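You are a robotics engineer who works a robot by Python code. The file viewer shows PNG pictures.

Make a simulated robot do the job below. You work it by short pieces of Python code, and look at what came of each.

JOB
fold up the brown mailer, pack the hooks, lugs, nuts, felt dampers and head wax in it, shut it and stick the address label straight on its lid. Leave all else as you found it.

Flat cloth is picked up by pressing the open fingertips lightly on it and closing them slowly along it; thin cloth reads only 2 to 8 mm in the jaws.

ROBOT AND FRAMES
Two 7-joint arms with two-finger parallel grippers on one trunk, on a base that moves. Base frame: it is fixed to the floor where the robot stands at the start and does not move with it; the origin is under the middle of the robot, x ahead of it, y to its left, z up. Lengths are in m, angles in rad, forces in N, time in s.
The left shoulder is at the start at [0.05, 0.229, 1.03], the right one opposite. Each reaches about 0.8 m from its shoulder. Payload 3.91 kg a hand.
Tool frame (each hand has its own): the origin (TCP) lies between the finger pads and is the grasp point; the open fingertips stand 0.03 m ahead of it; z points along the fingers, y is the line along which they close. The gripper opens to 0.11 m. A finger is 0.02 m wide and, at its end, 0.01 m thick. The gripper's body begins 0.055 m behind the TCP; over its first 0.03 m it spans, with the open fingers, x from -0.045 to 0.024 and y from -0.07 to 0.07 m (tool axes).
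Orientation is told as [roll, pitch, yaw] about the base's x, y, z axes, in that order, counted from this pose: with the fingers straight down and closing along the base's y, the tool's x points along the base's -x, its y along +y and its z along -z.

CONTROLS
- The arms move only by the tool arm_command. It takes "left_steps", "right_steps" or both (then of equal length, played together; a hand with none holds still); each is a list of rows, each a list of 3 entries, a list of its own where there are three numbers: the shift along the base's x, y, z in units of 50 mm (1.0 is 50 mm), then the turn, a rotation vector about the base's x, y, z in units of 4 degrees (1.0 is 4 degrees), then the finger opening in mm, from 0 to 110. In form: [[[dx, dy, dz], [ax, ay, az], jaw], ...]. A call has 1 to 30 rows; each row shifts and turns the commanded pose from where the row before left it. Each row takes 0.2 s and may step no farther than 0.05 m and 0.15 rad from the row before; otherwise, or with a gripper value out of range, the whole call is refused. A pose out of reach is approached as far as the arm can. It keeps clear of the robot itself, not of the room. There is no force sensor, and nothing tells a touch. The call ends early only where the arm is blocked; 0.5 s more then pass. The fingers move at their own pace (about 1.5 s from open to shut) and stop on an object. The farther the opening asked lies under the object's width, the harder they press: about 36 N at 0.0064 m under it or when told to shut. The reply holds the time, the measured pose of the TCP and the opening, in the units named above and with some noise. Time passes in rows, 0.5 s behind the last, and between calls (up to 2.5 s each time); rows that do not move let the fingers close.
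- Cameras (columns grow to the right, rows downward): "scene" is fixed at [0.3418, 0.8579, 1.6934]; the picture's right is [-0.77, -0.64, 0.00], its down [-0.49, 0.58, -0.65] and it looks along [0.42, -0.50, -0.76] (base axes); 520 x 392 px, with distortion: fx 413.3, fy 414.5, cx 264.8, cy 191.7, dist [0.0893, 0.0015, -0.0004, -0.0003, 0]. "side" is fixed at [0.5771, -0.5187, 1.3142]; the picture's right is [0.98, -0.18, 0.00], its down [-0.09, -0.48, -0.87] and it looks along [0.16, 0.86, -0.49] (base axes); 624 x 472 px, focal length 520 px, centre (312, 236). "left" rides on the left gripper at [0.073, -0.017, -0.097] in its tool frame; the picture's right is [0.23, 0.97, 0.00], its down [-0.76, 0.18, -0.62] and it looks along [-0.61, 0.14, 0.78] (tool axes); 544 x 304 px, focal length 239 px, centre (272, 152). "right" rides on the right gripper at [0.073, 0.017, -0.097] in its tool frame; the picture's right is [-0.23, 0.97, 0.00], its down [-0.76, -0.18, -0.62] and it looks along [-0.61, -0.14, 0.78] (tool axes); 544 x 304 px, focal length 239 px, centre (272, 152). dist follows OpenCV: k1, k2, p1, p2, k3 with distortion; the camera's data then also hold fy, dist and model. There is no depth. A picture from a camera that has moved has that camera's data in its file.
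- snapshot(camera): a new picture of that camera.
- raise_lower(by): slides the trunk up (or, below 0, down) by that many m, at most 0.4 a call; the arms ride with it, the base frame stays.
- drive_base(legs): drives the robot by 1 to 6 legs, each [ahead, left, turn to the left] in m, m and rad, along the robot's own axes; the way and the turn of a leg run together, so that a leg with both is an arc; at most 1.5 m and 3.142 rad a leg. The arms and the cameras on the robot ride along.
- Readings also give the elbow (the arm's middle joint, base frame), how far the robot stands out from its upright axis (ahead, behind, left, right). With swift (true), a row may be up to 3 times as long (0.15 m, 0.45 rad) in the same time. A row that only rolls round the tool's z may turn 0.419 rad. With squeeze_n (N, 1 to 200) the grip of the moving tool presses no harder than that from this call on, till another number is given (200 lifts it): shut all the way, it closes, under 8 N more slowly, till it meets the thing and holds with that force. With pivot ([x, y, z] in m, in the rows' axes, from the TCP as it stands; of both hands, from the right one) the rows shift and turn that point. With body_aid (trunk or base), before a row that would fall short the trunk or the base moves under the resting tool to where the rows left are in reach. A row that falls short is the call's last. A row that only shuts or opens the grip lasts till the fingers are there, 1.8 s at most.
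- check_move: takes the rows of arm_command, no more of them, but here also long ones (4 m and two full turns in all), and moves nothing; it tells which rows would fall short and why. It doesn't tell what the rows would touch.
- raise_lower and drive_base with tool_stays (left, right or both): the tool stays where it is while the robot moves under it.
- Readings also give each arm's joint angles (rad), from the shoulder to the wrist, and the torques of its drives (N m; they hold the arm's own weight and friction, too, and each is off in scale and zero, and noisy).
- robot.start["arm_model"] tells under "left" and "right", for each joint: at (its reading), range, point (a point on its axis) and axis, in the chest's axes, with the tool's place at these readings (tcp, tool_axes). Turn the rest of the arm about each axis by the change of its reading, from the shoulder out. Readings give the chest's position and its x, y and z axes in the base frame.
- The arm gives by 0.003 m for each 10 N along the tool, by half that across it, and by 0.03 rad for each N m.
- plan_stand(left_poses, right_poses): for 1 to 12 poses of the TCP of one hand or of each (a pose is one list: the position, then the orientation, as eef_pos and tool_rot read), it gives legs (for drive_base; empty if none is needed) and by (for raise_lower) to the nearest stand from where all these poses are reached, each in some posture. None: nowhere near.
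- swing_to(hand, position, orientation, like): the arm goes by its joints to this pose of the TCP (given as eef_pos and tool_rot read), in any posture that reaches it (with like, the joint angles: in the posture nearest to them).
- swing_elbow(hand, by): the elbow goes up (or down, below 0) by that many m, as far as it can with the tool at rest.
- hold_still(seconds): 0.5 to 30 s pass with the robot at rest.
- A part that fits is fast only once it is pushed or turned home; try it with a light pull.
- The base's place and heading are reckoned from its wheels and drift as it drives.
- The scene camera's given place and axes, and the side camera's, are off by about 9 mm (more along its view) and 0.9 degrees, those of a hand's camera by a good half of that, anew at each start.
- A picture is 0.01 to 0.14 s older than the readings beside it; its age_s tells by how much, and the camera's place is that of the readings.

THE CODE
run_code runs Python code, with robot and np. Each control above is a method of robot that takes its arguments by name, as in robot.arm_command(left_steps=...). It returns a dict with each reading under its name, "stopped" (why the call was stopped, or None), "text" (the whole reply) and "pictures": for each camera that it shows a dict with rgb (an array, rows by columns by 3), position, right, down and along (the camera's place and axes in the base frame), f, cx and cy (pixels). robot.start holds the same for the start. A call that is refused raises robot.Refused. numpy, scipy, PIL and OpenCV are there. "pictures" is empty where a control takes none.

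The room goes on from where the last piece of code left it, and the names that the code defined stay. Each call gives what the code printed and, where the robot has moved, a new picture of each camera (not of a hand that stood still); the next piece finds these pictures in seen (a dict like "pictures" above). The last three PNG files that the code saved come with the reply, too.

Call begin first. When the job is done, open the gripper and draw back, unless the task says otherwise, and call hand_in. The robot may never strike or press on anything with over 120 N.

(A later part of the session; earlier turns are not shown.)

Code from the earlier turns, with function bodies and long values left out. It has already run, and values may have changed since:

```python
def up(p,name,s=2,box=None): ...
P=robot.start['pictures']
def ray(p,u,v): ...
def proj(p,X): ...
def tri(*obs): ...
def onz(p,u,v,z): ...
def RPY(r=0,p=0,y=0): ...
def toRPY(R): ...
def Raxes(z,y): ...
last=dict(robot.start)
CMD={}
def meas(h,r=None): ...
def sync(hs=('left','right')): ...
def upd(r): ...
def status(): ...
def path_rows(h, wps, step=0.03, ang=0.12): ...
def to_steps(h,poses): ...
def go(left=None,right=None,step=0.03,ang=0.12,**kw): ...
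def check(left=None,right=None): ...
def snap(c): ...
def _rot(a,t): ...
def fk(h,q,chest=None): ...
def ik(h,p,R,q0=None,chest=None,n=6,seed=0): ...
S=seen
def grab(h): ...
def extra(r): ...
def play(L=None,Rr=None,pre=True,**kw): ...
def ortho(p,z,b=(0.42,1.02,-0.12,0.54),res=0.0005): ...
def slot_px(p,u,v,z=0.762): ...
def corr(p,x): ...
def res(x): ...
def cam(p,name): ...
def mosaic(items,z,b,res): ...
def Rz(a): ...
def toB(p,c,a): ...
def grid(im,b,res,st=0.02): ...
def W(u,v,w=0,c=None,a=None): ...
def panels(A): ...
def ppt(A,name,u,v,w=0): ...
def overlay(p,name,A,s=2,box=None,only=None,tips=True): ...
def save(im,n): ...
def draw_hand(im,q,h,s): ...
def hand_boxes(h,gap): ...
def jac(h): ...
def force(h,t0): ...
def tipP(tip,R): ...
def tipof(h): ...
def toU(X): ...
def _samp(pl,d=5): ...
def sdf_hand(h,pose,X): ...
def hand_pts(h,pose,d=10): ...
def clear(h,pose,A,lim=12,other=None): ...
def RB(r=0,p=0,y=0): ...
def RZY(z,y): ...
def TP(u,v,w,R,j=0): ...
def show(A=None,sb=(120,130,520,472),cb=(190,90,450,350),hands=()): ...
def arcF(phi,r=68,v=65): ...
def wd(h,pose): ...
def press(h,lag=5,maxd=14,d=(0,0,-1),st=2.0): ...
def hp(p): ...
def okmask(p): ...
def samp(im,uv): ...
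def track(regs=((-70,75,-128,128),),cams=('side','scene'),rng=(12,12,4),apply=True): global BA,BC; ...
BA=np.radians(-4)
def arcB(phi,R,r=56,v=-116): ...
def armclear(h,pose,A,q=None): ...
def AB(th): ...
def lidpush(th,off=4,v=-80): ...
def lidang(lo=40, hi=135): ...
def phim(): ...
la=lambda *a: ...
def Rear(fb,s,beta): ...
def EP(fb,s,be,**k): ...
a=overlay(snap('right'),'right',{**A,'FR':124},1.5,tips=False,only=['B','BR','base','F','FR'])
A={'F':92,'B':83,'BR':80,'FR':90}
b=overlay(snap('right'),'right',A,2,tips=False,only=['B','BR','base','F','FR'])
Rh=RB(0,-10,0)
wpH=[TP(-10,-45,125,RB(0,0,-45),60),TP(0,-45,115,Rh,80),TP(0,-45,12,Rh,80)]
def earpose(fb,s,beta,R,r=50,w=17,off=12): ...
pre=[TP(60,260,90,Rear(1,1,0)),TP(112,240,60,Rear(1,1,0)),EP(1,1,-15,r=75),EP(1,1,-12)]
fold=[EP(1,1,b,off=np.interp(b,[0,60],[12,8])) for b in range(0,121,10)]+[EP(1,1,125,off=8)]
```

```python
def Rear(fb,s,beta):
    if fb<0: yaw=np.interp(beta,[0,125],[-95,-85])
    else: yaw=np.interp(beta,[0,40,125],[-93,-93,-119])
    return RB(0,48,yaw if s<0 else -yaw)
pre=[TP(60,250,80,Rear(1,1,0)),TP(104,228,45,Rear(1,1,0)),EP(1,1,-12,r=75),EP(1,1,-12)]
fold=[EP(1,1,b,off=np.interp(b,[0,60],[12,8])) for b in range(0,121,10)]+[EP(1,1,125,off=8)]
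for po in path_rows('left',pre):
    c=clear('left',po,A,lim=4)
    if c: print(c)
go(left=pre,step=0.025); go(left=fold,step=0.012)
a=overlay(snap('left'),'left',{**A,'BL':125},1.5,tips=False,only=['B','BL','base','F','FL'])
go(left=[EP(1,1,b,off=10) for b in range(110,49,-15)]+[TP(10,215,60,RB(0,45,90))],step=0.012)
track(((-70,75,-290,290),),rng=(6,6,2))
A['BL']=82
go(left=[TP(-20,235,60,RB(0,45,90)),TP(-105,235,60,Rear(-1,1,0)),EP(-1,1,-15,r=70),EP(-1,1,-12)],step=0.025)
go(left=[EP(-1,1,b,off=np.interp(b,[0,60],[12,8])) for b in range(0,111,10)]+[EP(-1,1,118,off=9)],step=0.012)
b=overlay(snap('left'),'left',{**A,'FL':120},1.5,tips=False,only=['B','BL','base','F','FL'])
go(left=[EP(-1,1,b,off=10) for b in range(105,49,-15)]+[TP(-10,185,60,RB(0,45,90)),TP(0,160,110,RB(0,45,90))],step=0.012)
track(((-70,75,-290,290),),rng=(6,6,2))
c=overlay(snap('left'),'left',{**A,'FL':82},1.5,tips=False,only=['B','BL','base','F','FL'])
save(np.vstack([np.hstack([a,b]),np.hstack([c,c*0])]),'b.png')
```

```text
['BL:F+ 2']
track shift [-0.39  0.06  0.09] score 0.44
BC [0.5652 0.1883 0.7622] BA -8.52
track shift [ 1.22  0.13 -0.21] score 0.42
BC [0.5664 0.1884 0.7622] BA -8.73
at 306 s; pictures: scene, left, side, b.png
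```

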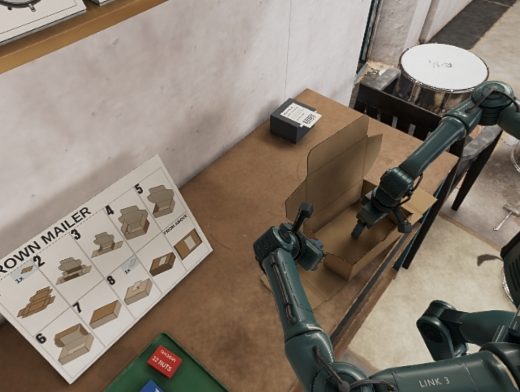

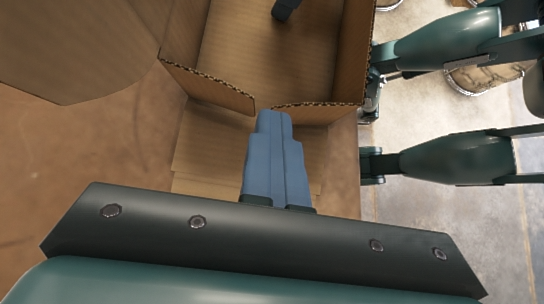

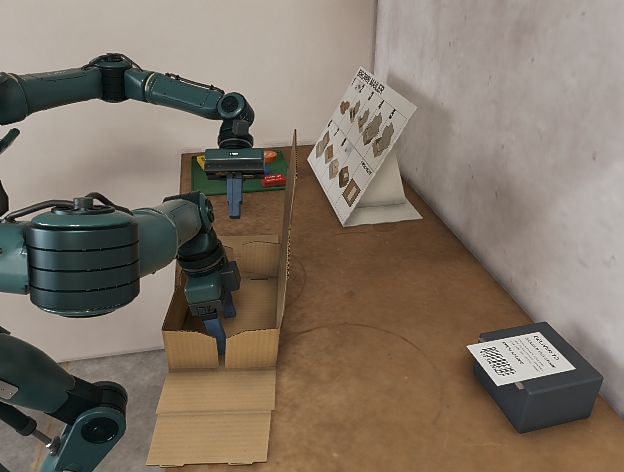

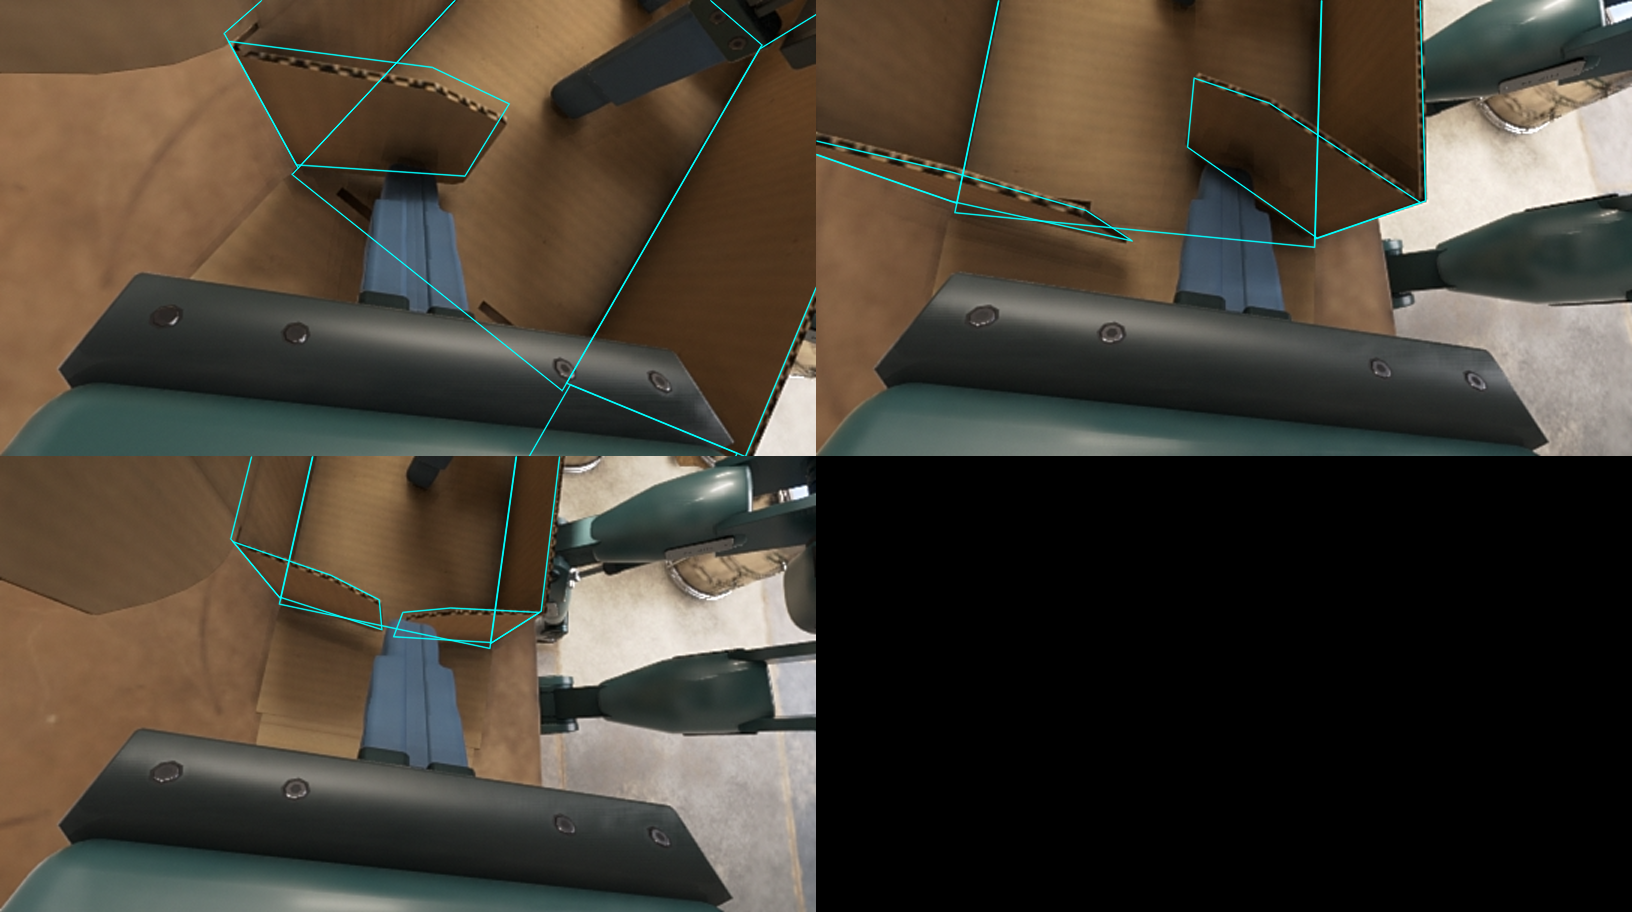

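```python
A={'F':92,'B':84,'BR':80,'FR':90,'BL':80,'FL':81}
Rv=RB(0,0,0)
go(right=[TP(0,-45,15,RB(0,-10,0),80)])
go(right=[TP(-22,-85,20,Rv,30)],step=0.015)
Rh=RB(0,-8,0)
wpH=[TP(-10,130,130,RB(0,15,45),40),TP(0,52,120,Rh,70),TP(0,52,12,Rh,70)]
for po in path_rows('left',wpH): 
    c=clear('left',po,A,lim=5,other=CMD['right'])
    if c: print(c)
go(left=wpH,step=0.025); go(left=[TP(0,52,2,Rh,70)]); press('left',6)
track(((-70,75,-290,290),),rng=(3,3,1))
go(right=[TP(-22,-100,20,Rv,30)],step=0.005); print(toU(tipof('right')))
go(right=[TP(-22,-85,20,Rv,30),TP(-22,-85,110,Rv,30)],step=0.02)
go(right=[TP(-10,-165,115,RB(0,35,-90),0)])
b=overlay(snap('right'),'right',{**A,'FR':84},2,tips=False,only=['B','BR','base','F','FR']); save(b,'b.png')
```

```text
['OTHER:body 24']
['OTHER:body 23']
['OTHER:body 23']
left press: tip [-2.5 52.8  1.3] lag 7.3 F [  4.5  -1.9 -17.5]
track shift [-0.93 -0.06  0.14] score 0.55
BC [0.5654 0.1884 0.7622] BA -8.59
[-23.4421 -98.6449  19.2035]
at 323 s; pictures: scene, right, left, side, b.png
```

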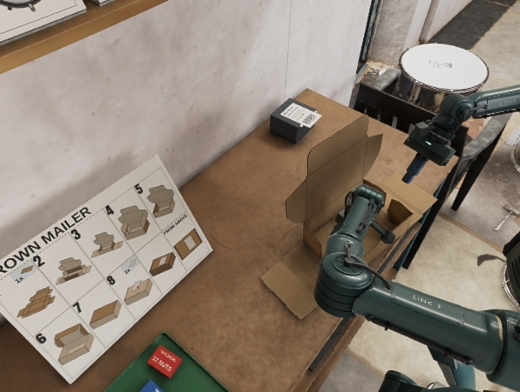

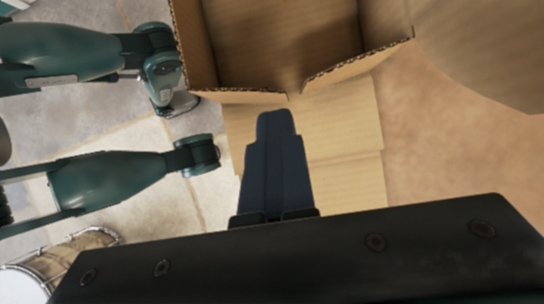

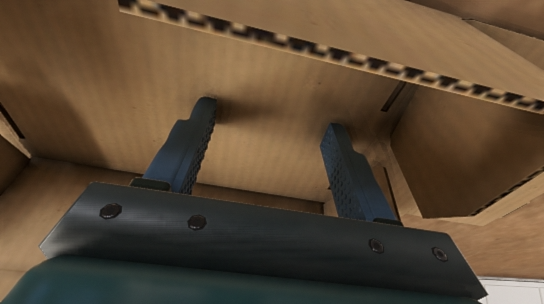

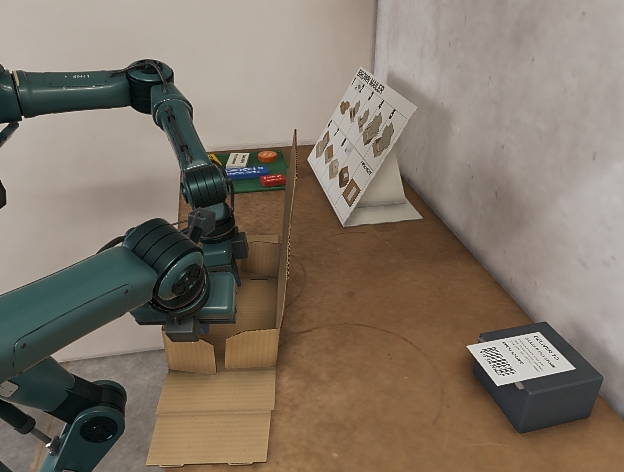

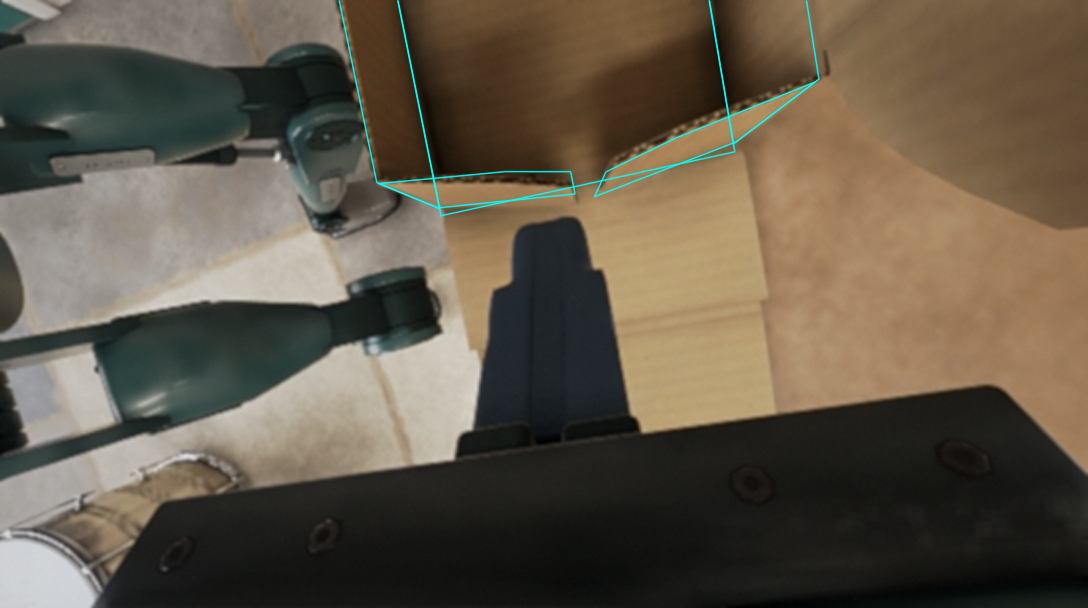

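```python
A={'F':92,'B':84,'BR':80,'FR':78,'BL':80,'FL':81}
def sidepose(s,phi,R,r=128,u=-30,j=0): return TP(u,s*(124+r*np.cos(np.radians(phi))),r*np.sin(np.radians(phi)),R,j)
Rf=RB(0,-45,20)
pre=[TP(-60,-280,90,RB(0,0,-20)),TP(-120,-290,10,RB(0,-30,20)),TP(-110,-275,-30,Rf),TP(-69,-260,-30,Rf)]
lift=[TP(-69,-260,12,Rf),TP(-45,-256,22,Rf),sidepose(-1,20,Rf,u=-40),sidepose(-1,35,RB(0,-45,25),u=-40),sidepose(-1,50,RB(0,-45,35),u=-30),sidepose(-1,65,RB(0,-45,45),u=-25)]
print([wd('right',p) for p in pre+lift])
for po in path_rows('right',pre):
    c=clear('right',po,A,lim=5,other=CMD['left'])
    if c: print(toU(po[0]+po[1][:,2]*.03).round(),c)
check(right=pre+lift)
```

```text
[0.312, 0.202, 0.239, 0.259, 0.227, 0.238, 0.227, 0.216, 0.228, 0.244]
[ -69. -260.  -30.] ['IR:F- 2', 'table -21']
right hand would fall short: row 2, 3, 4, 5, 6, 7, 8, 9 (row 2: joint 4 at its end (1 is at the shoulder); short by 0.05 m and 0.384 rad; another posture of the arm reaches the last pose; with body_aid the robot looks for a place from which the rows are in reach)
at 323 s; pictures: scene, side
```

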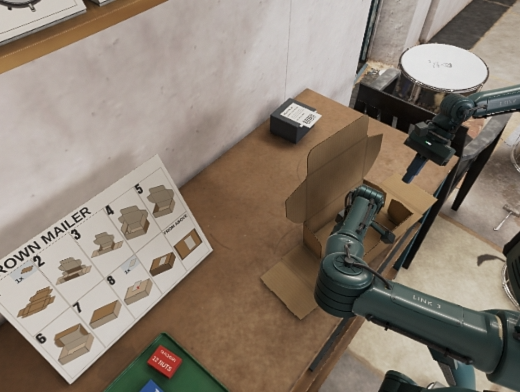

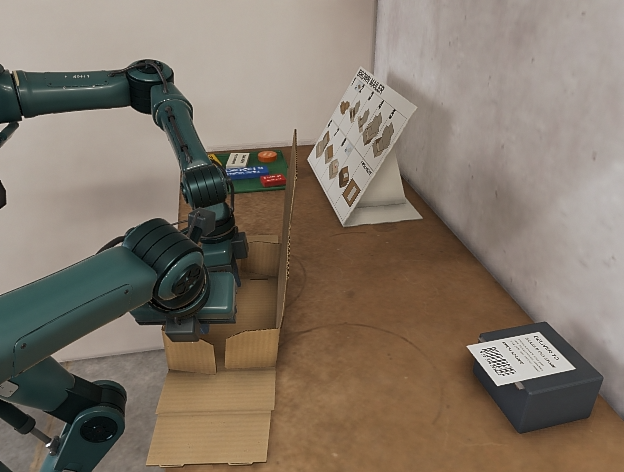

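```python
for z in (0.7,0.8,0.9): print('chair corner if z',z,onz(cam(P['scene'],'scene'),1403/3,383/3,z))
print(tri((cam(S['scene'],'scene'),1403/3,383/3),(cam(S['right'],'right'),277,222)))
Rs=RB(0,45,-86)
pre=[TP(-50,-290,90,Rs),TP(-70,-318,20,Rs),TP(-70,-312,-30,Rs),TP(-70,-275,-30,Rs)]
lift=[TP(-70,-275,12,Rs),TP(-40,-262,24,Rs),sidepose(-1,22,Rs,u=-20,r=132),sidepose(-1,35,Rs,u=-10),sidepose(-1,50,Rs,u=-10),sidepose(-1,65,Rs,u=-10),sidepose(-1,80,Rs,u=-10),sidepose(-1,95,Rs,u=-10)]
print([wd('right',p) for p in pre+lift])
for po in path_rows('right',pre):
    c=clear('right',po,A,lim=5,other=CMD['left'])
    if c: print(toU(po[0]+po[1][:,2]*.03).round(),c)
H=hand_pts('right',pre[-1],3); m=H[:,2]<0.76; print('max x below table top',H[m,0].max(),H[m][H[m,0].argmax()])
check(right=pre+lift)
```

```text
chair corner if z 0.7 [ 0.5261 -0.5395  0.7   ]
chair corner if z 0.8 [ 0.5074 -0.3998  0.8   ]
chair corner if z 0.9 [ 0.4886 -0.26    0.9   ]
(array([ 0.4984, -0.3424,  0.8372]), [0.003453303025923728, 0.0034533030259237475])
[0.381, 0.399, 0.418, 0.403, 0.383, 0.399, 0.403, 0.4, 0.389, 0.381, 0.376, 0.375]
[ -70. -294.  -30.] ['table -7']
[ -70. -275.  -30.] ['IR:F+ 2', 'table -25']
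max x below table top 0.4683725394793247 [ 0.4684 -0.0834  0.7584]
every row is in reach
at 323 s; pictures: scene, side
```

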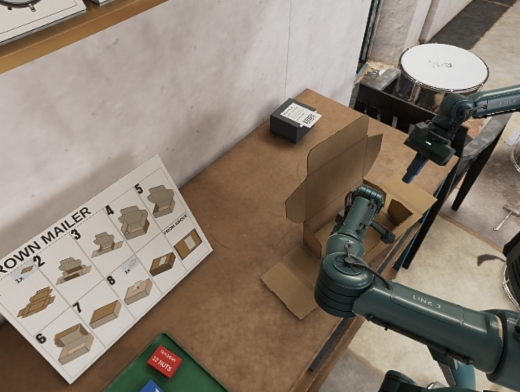

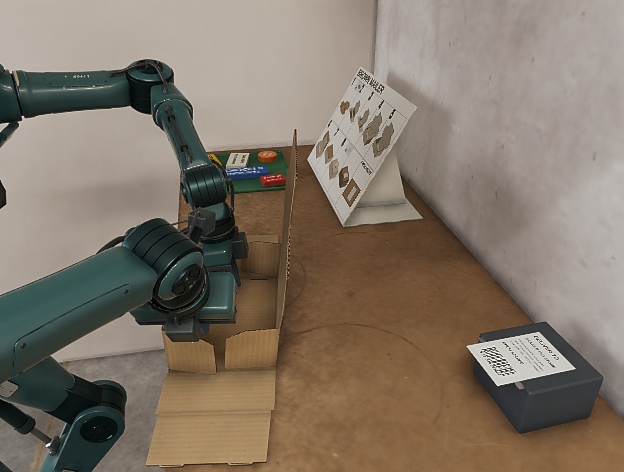

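```python
go(right=pre[:2],step=0.03); go(right=pre[2:],step=0.012)
go(right=[TP(-70,-274,-10,Rs),TP(-70,-270,12,Rs)],step=0.008)
a=overlay(snap('right'),'right',None,1.5,tips=False)
go(right=[TP(-45,-262,24,Rs),sidepose(-1,22,Rs,u=-25,r=134),sidepose(-1,35,Rs,u=-12,r=130),sidepose(-1,48,Rs,u=-10)],step=0.01)
b=overlay(snap('right'),'right',None,1.5,tips=False); save(np.hstack([a,b]),'b.png')
print(toU(tipof('right')),toU(tipof('left')))
show({**A,'SR':42,'PR':15,'IR':15})
```

```text
[ -11.0543 -208.3374   93.8676] [ 4.7841 54.15    2.1105]
at 332 s; pictures: scene, right, left, side, b.png, a.png
```

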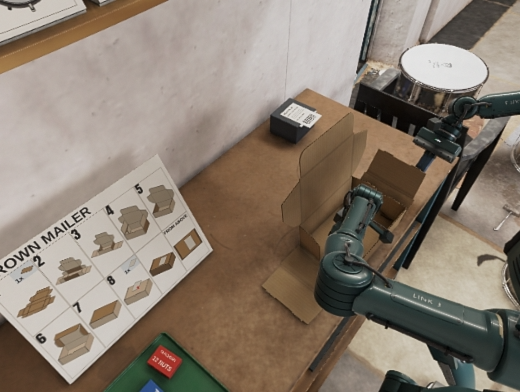

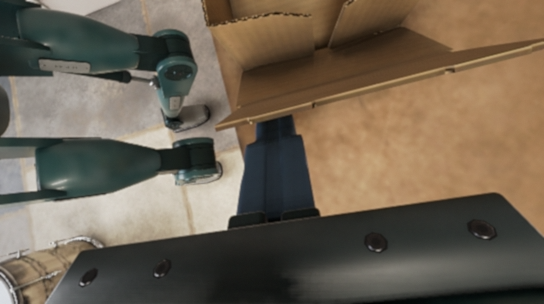

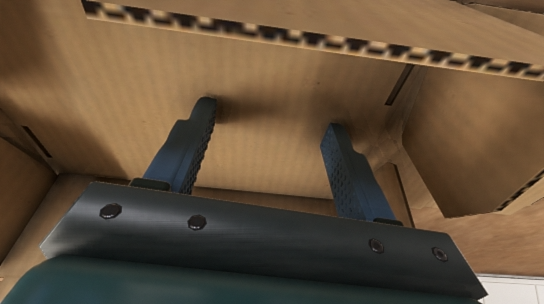

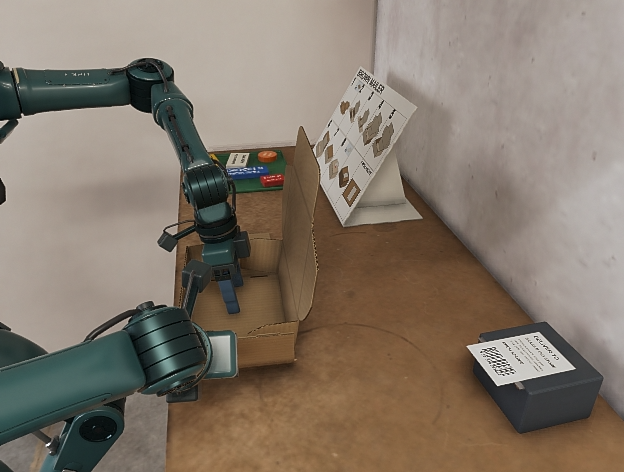

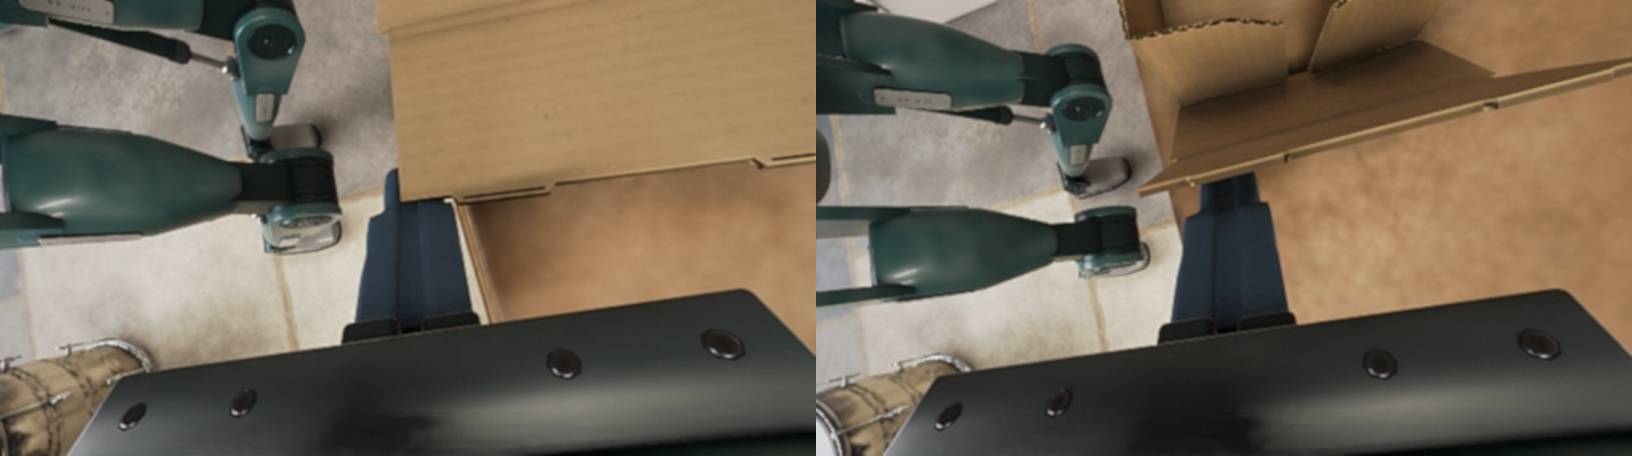

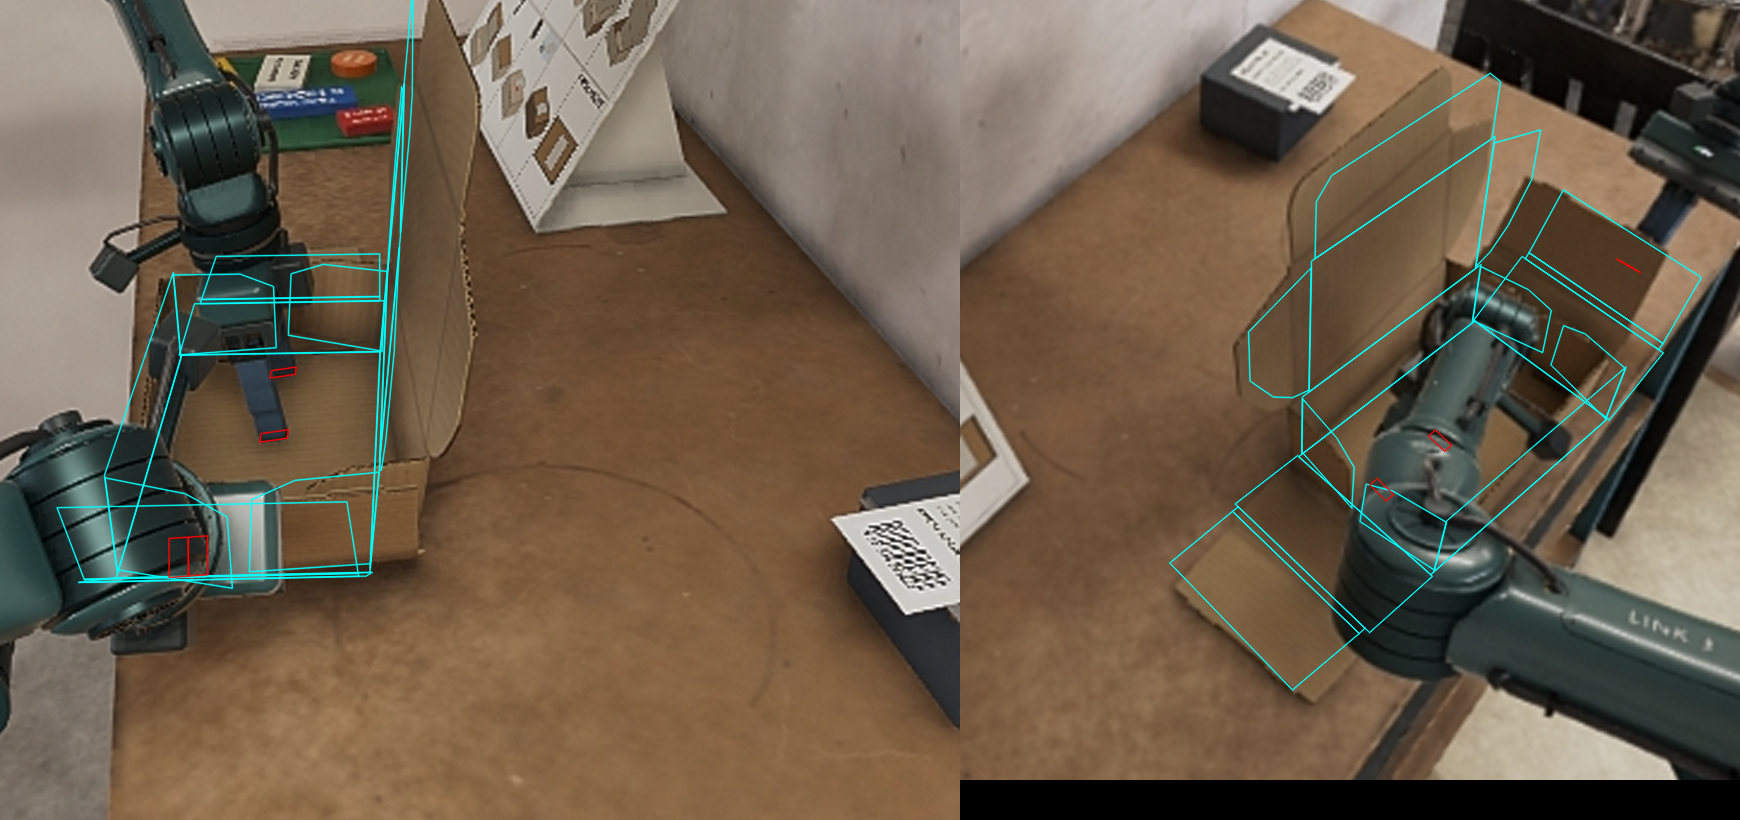

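```python
piv=W(0,52,0); BA+=np.radians(7); BC=piv-Rz(BA)@np.array([0,.052,0])+[0.006,0,0]
track(((-85,85,100,292),),rng=(12,9,3))
print(toU(tipof('right')),toU(tipof('left')))
show({**A,'SR':42,'PR':15,'IR':15},hands=('right',))
```

```text
track shift [ 0.79  4.1  -0.54] score 0.56
BC [0.5786 0.1919 0.7622] BA -2.13
[ -47.3956 -209.797    93.8676] [-2.1338 49.2433  2.1105]
at 332 s; pictures: a.png, right.png
```

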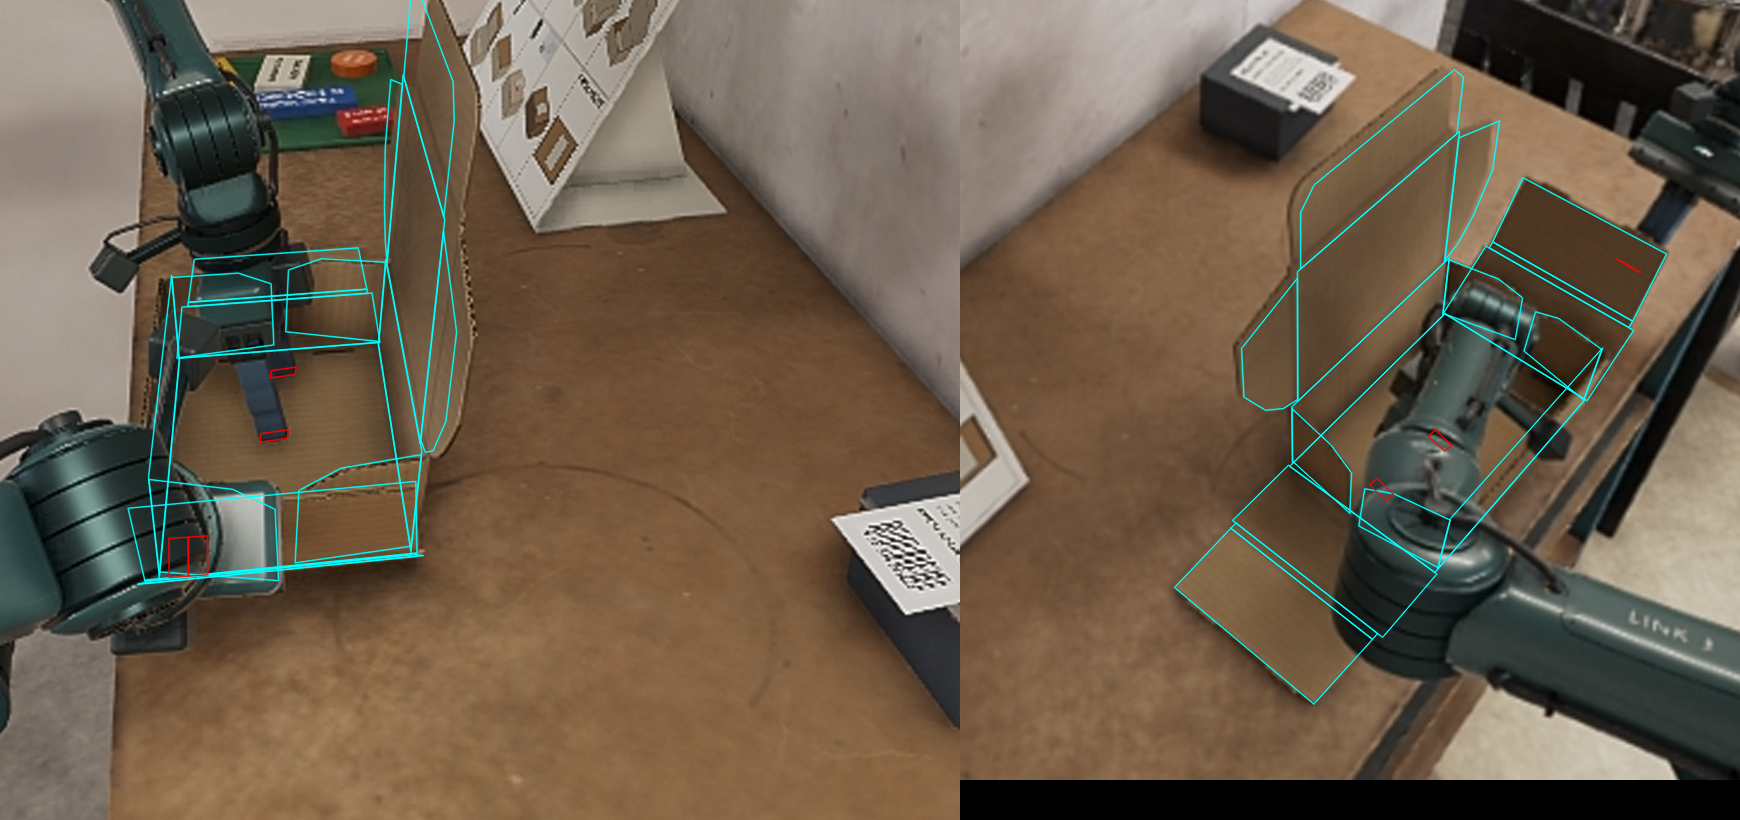

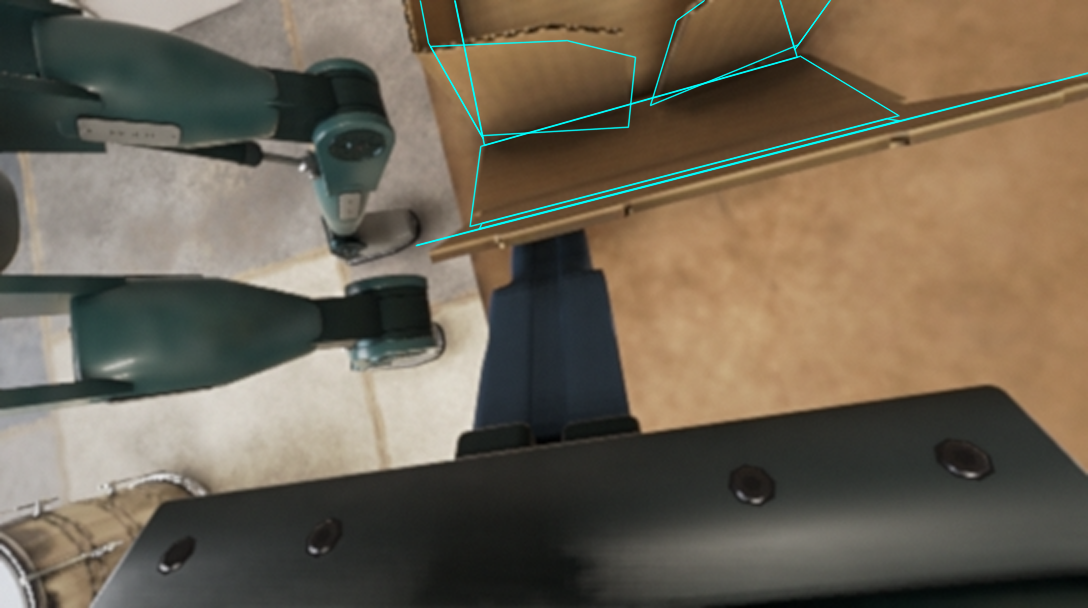

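```python
Rs=RB(0,45,-90)
go(right=[sidepose(-1,ph,Rs,u=-47,r=128) for ph in (56,64,72,80,88,96)],step=0.01)
print(toU(tipof('right')),toU(tipof('left')))
track(((-85,85,100,292),),rng=(6,6,2))
A.update(F=86,B=82,FR=88,BR=88)
show({**A,'SR':85,'PR':15,'IR':15},hands=('right','left'))
```

```text
[ -48.3154 -109.3131  125.1676] [-2.1338 49.2433  2.0105]
track shift [2.18 0.07 0.4 ] score 0.42
BC [0.5807 0.192  0.7622] BA -1.73
at 335 s; pictures: scene, right, side, a.png, right.png, left.png
```

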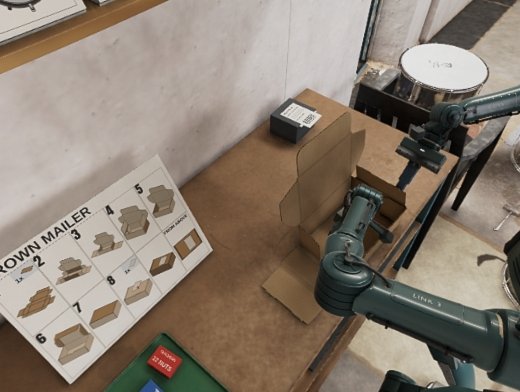

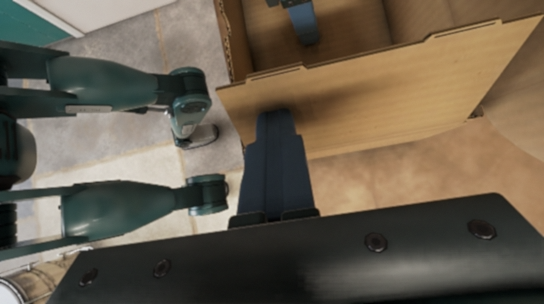

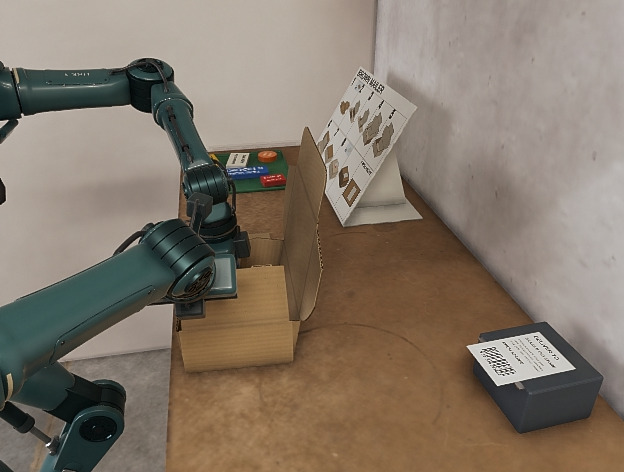

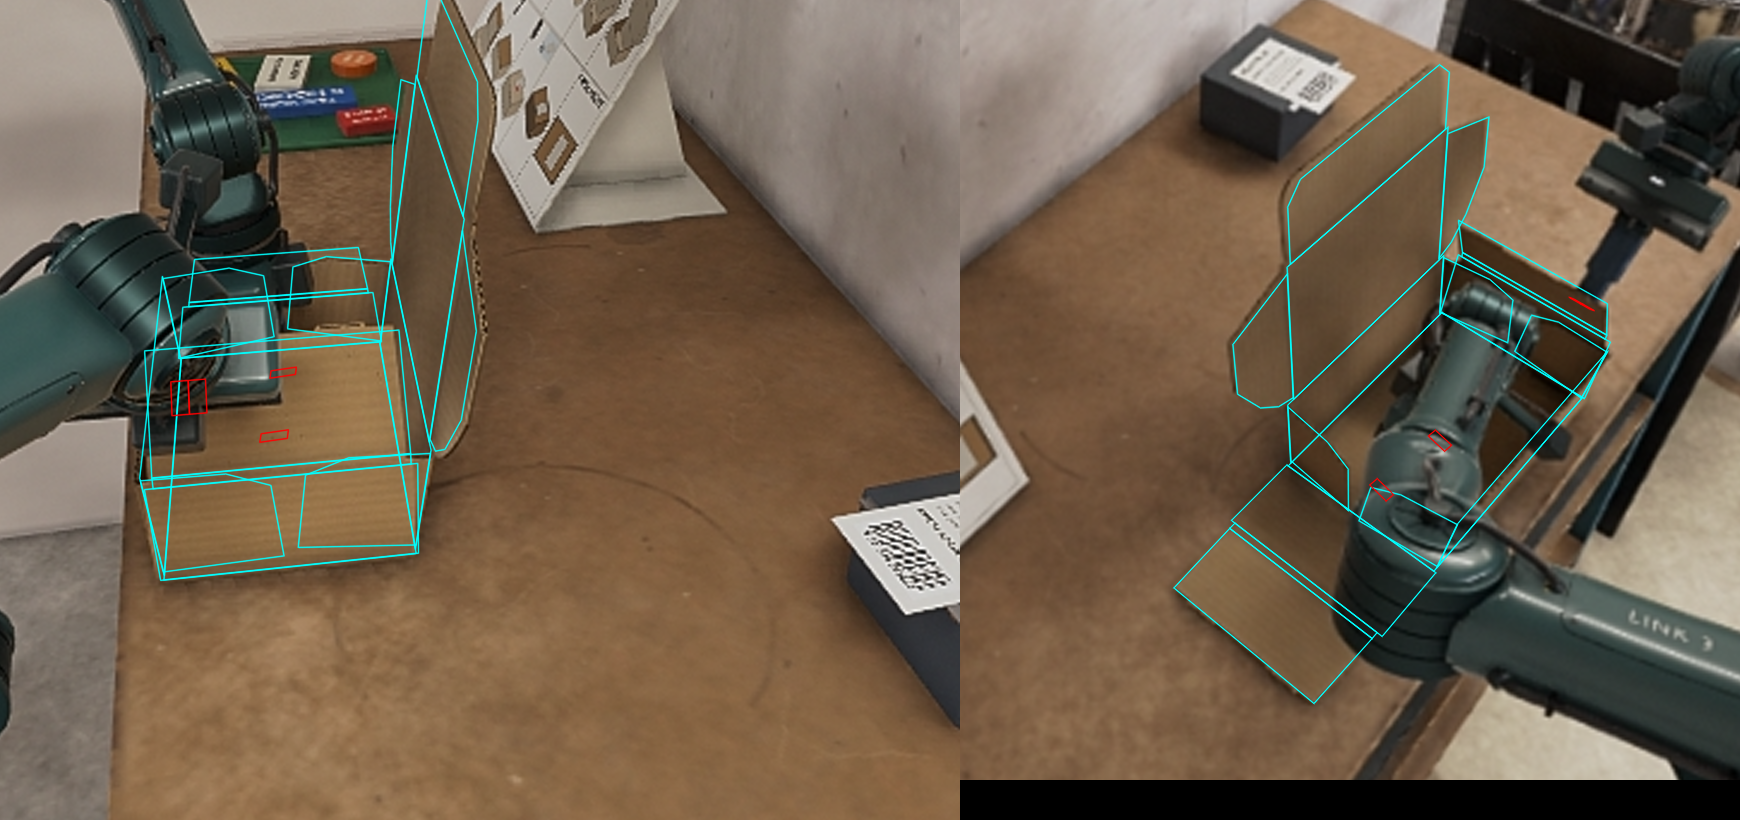

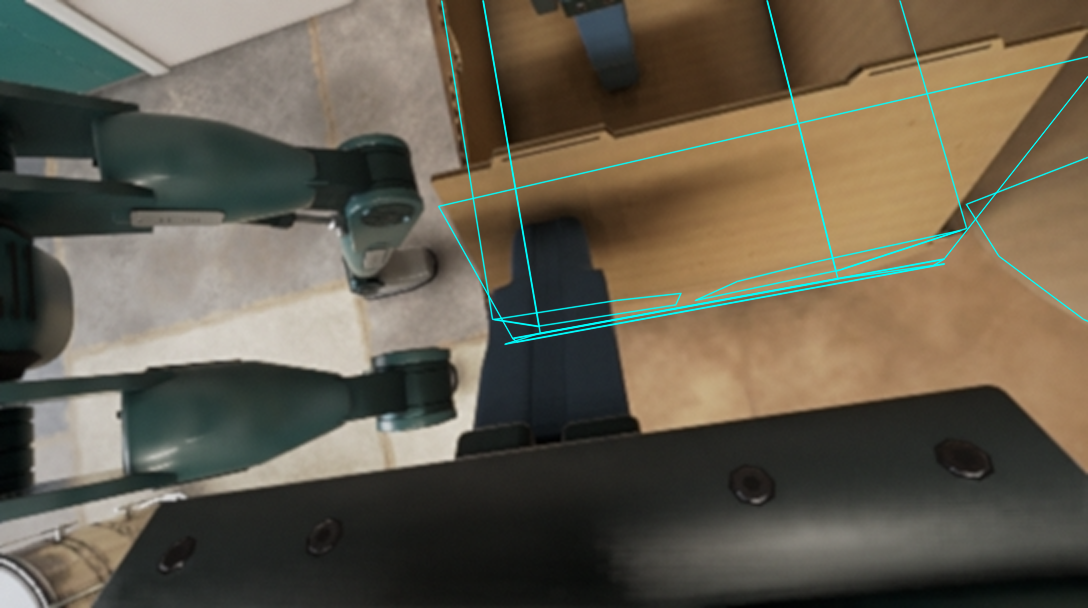

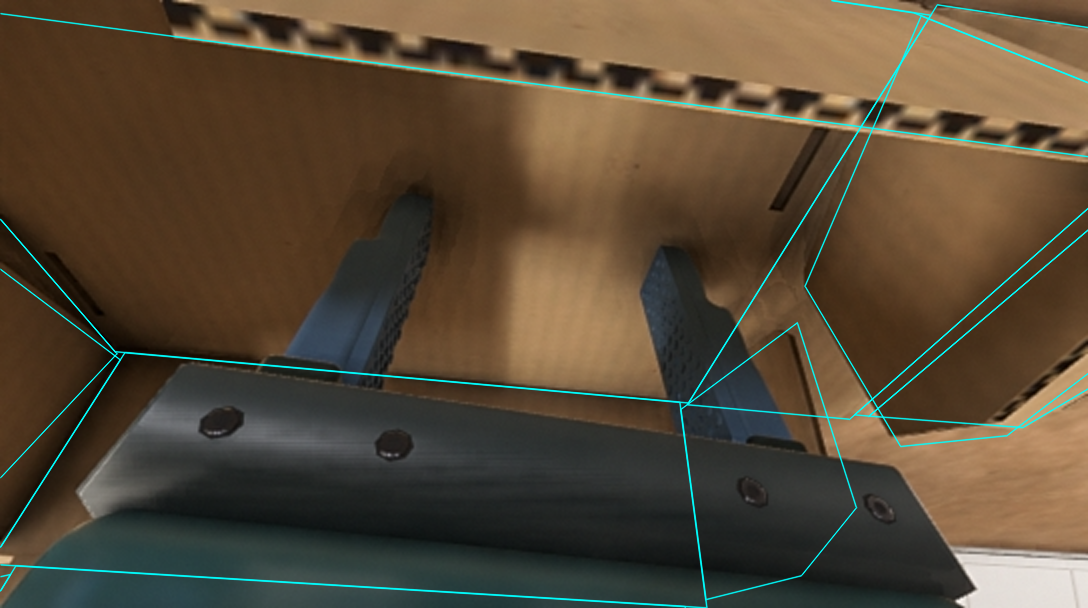

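```python
def flappose(s,psi,R,r=52,u=-47,j=0): return TP(u,s*(121-r*np.sin(np.radians(psi))),77+r*np.cos(np.radians(psi)),R,j)
tr0=np.array(last['right_joint torques'])
for ps in (35,55,75,90):
    go(right=[flappose(-1,ps-10,Rs),flappose(-1,ps,Rs)],step=0.01)
    print(ps,toU(tipof('right')).round(1),force('right',tr0).round(1),toU(tipof('left')).round(1))
show({**A,'SR':89,'PR':50,'IR':50},hands=('right',))
```

```text
35 [-49.6 -90.  118.7] [ 0.8  1.5 -2.8] [-4. 49.  2.]
55 [-47.7 -78.  107.4] [ 3.   1.4 -3.6] [-4.1 49.   2.1]
75 [-47.2 -69.5  91.2] [ 1.3 -0.4 -3.4] [-4.1 49.   2.1]
90 [-46.8 -65.3  78. ] [ 0.2 -2.9 -4.4] [-4.  49.   2.1]
at 338 s; pictures: scene, right, side, a.png, right.png
```

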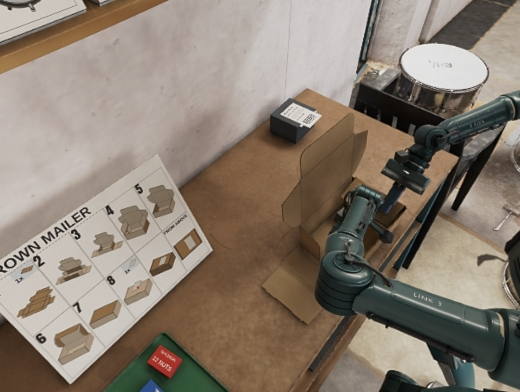

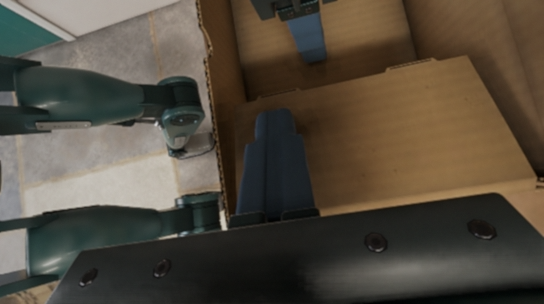

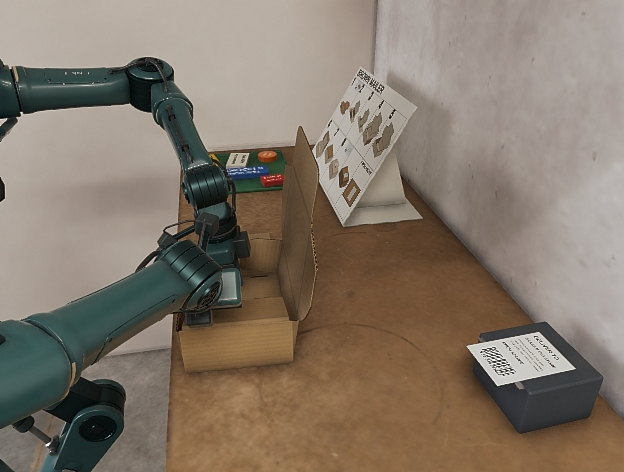

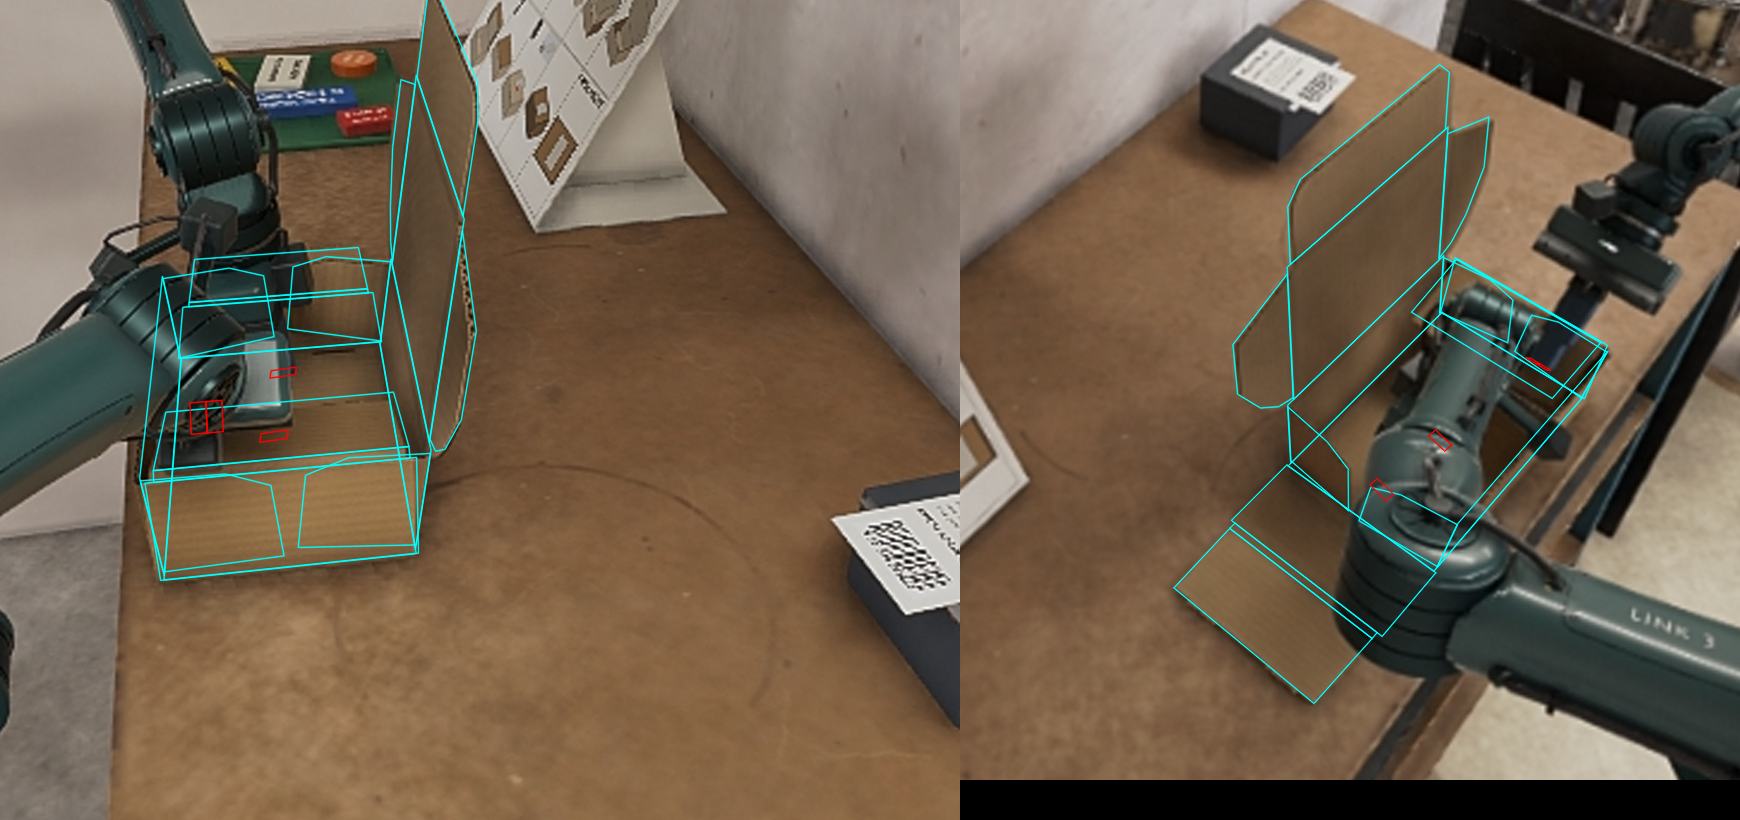

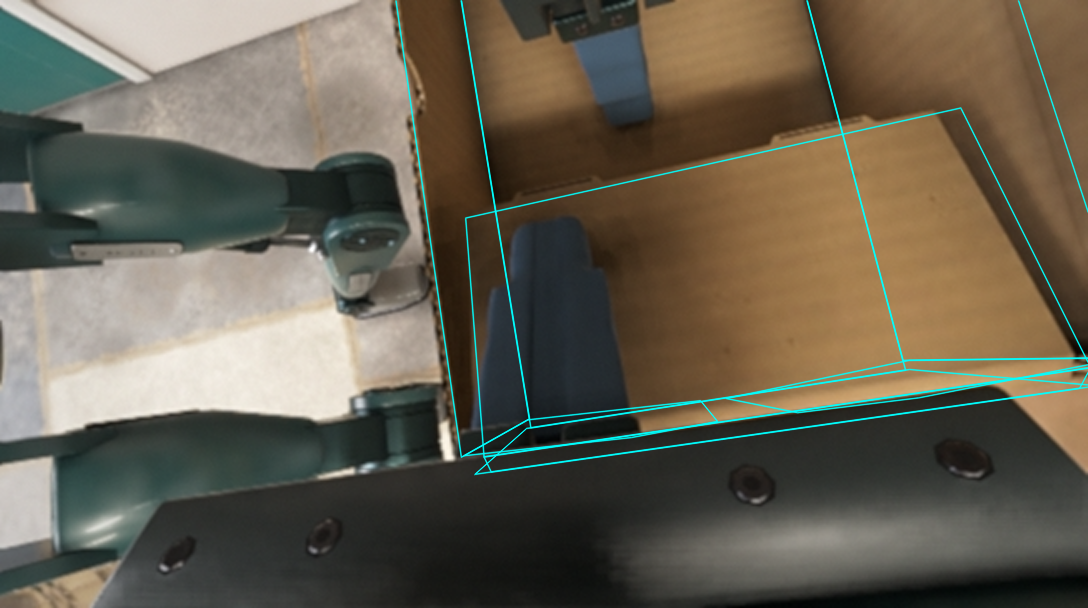

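```python
go(right=[flappose(-1,ps,Rs,r=54) for ps in (75,60,45,30,15)]+[sidepose(-1,ph,Rs,u=-47,r=130) for ph in (88,78,68,58,48)],step=0.012)
go(right=[TP(-47,-260,120,Rs),TP(-30,-270,170,RB(0,0,-10),70)])
track(((-85,85,100,292),),rng=(3,3,1))
show({**A,'SR':55,'PR':20,'IR':20},hands=('right',))
```

```text
track shift [-3.37 -0.11 -0.61] score 0.54
BC [0.5774 0.1919 0.7622] BA -2.34
at 346 s; pictures: scene, right, side, a.png, right.png
```

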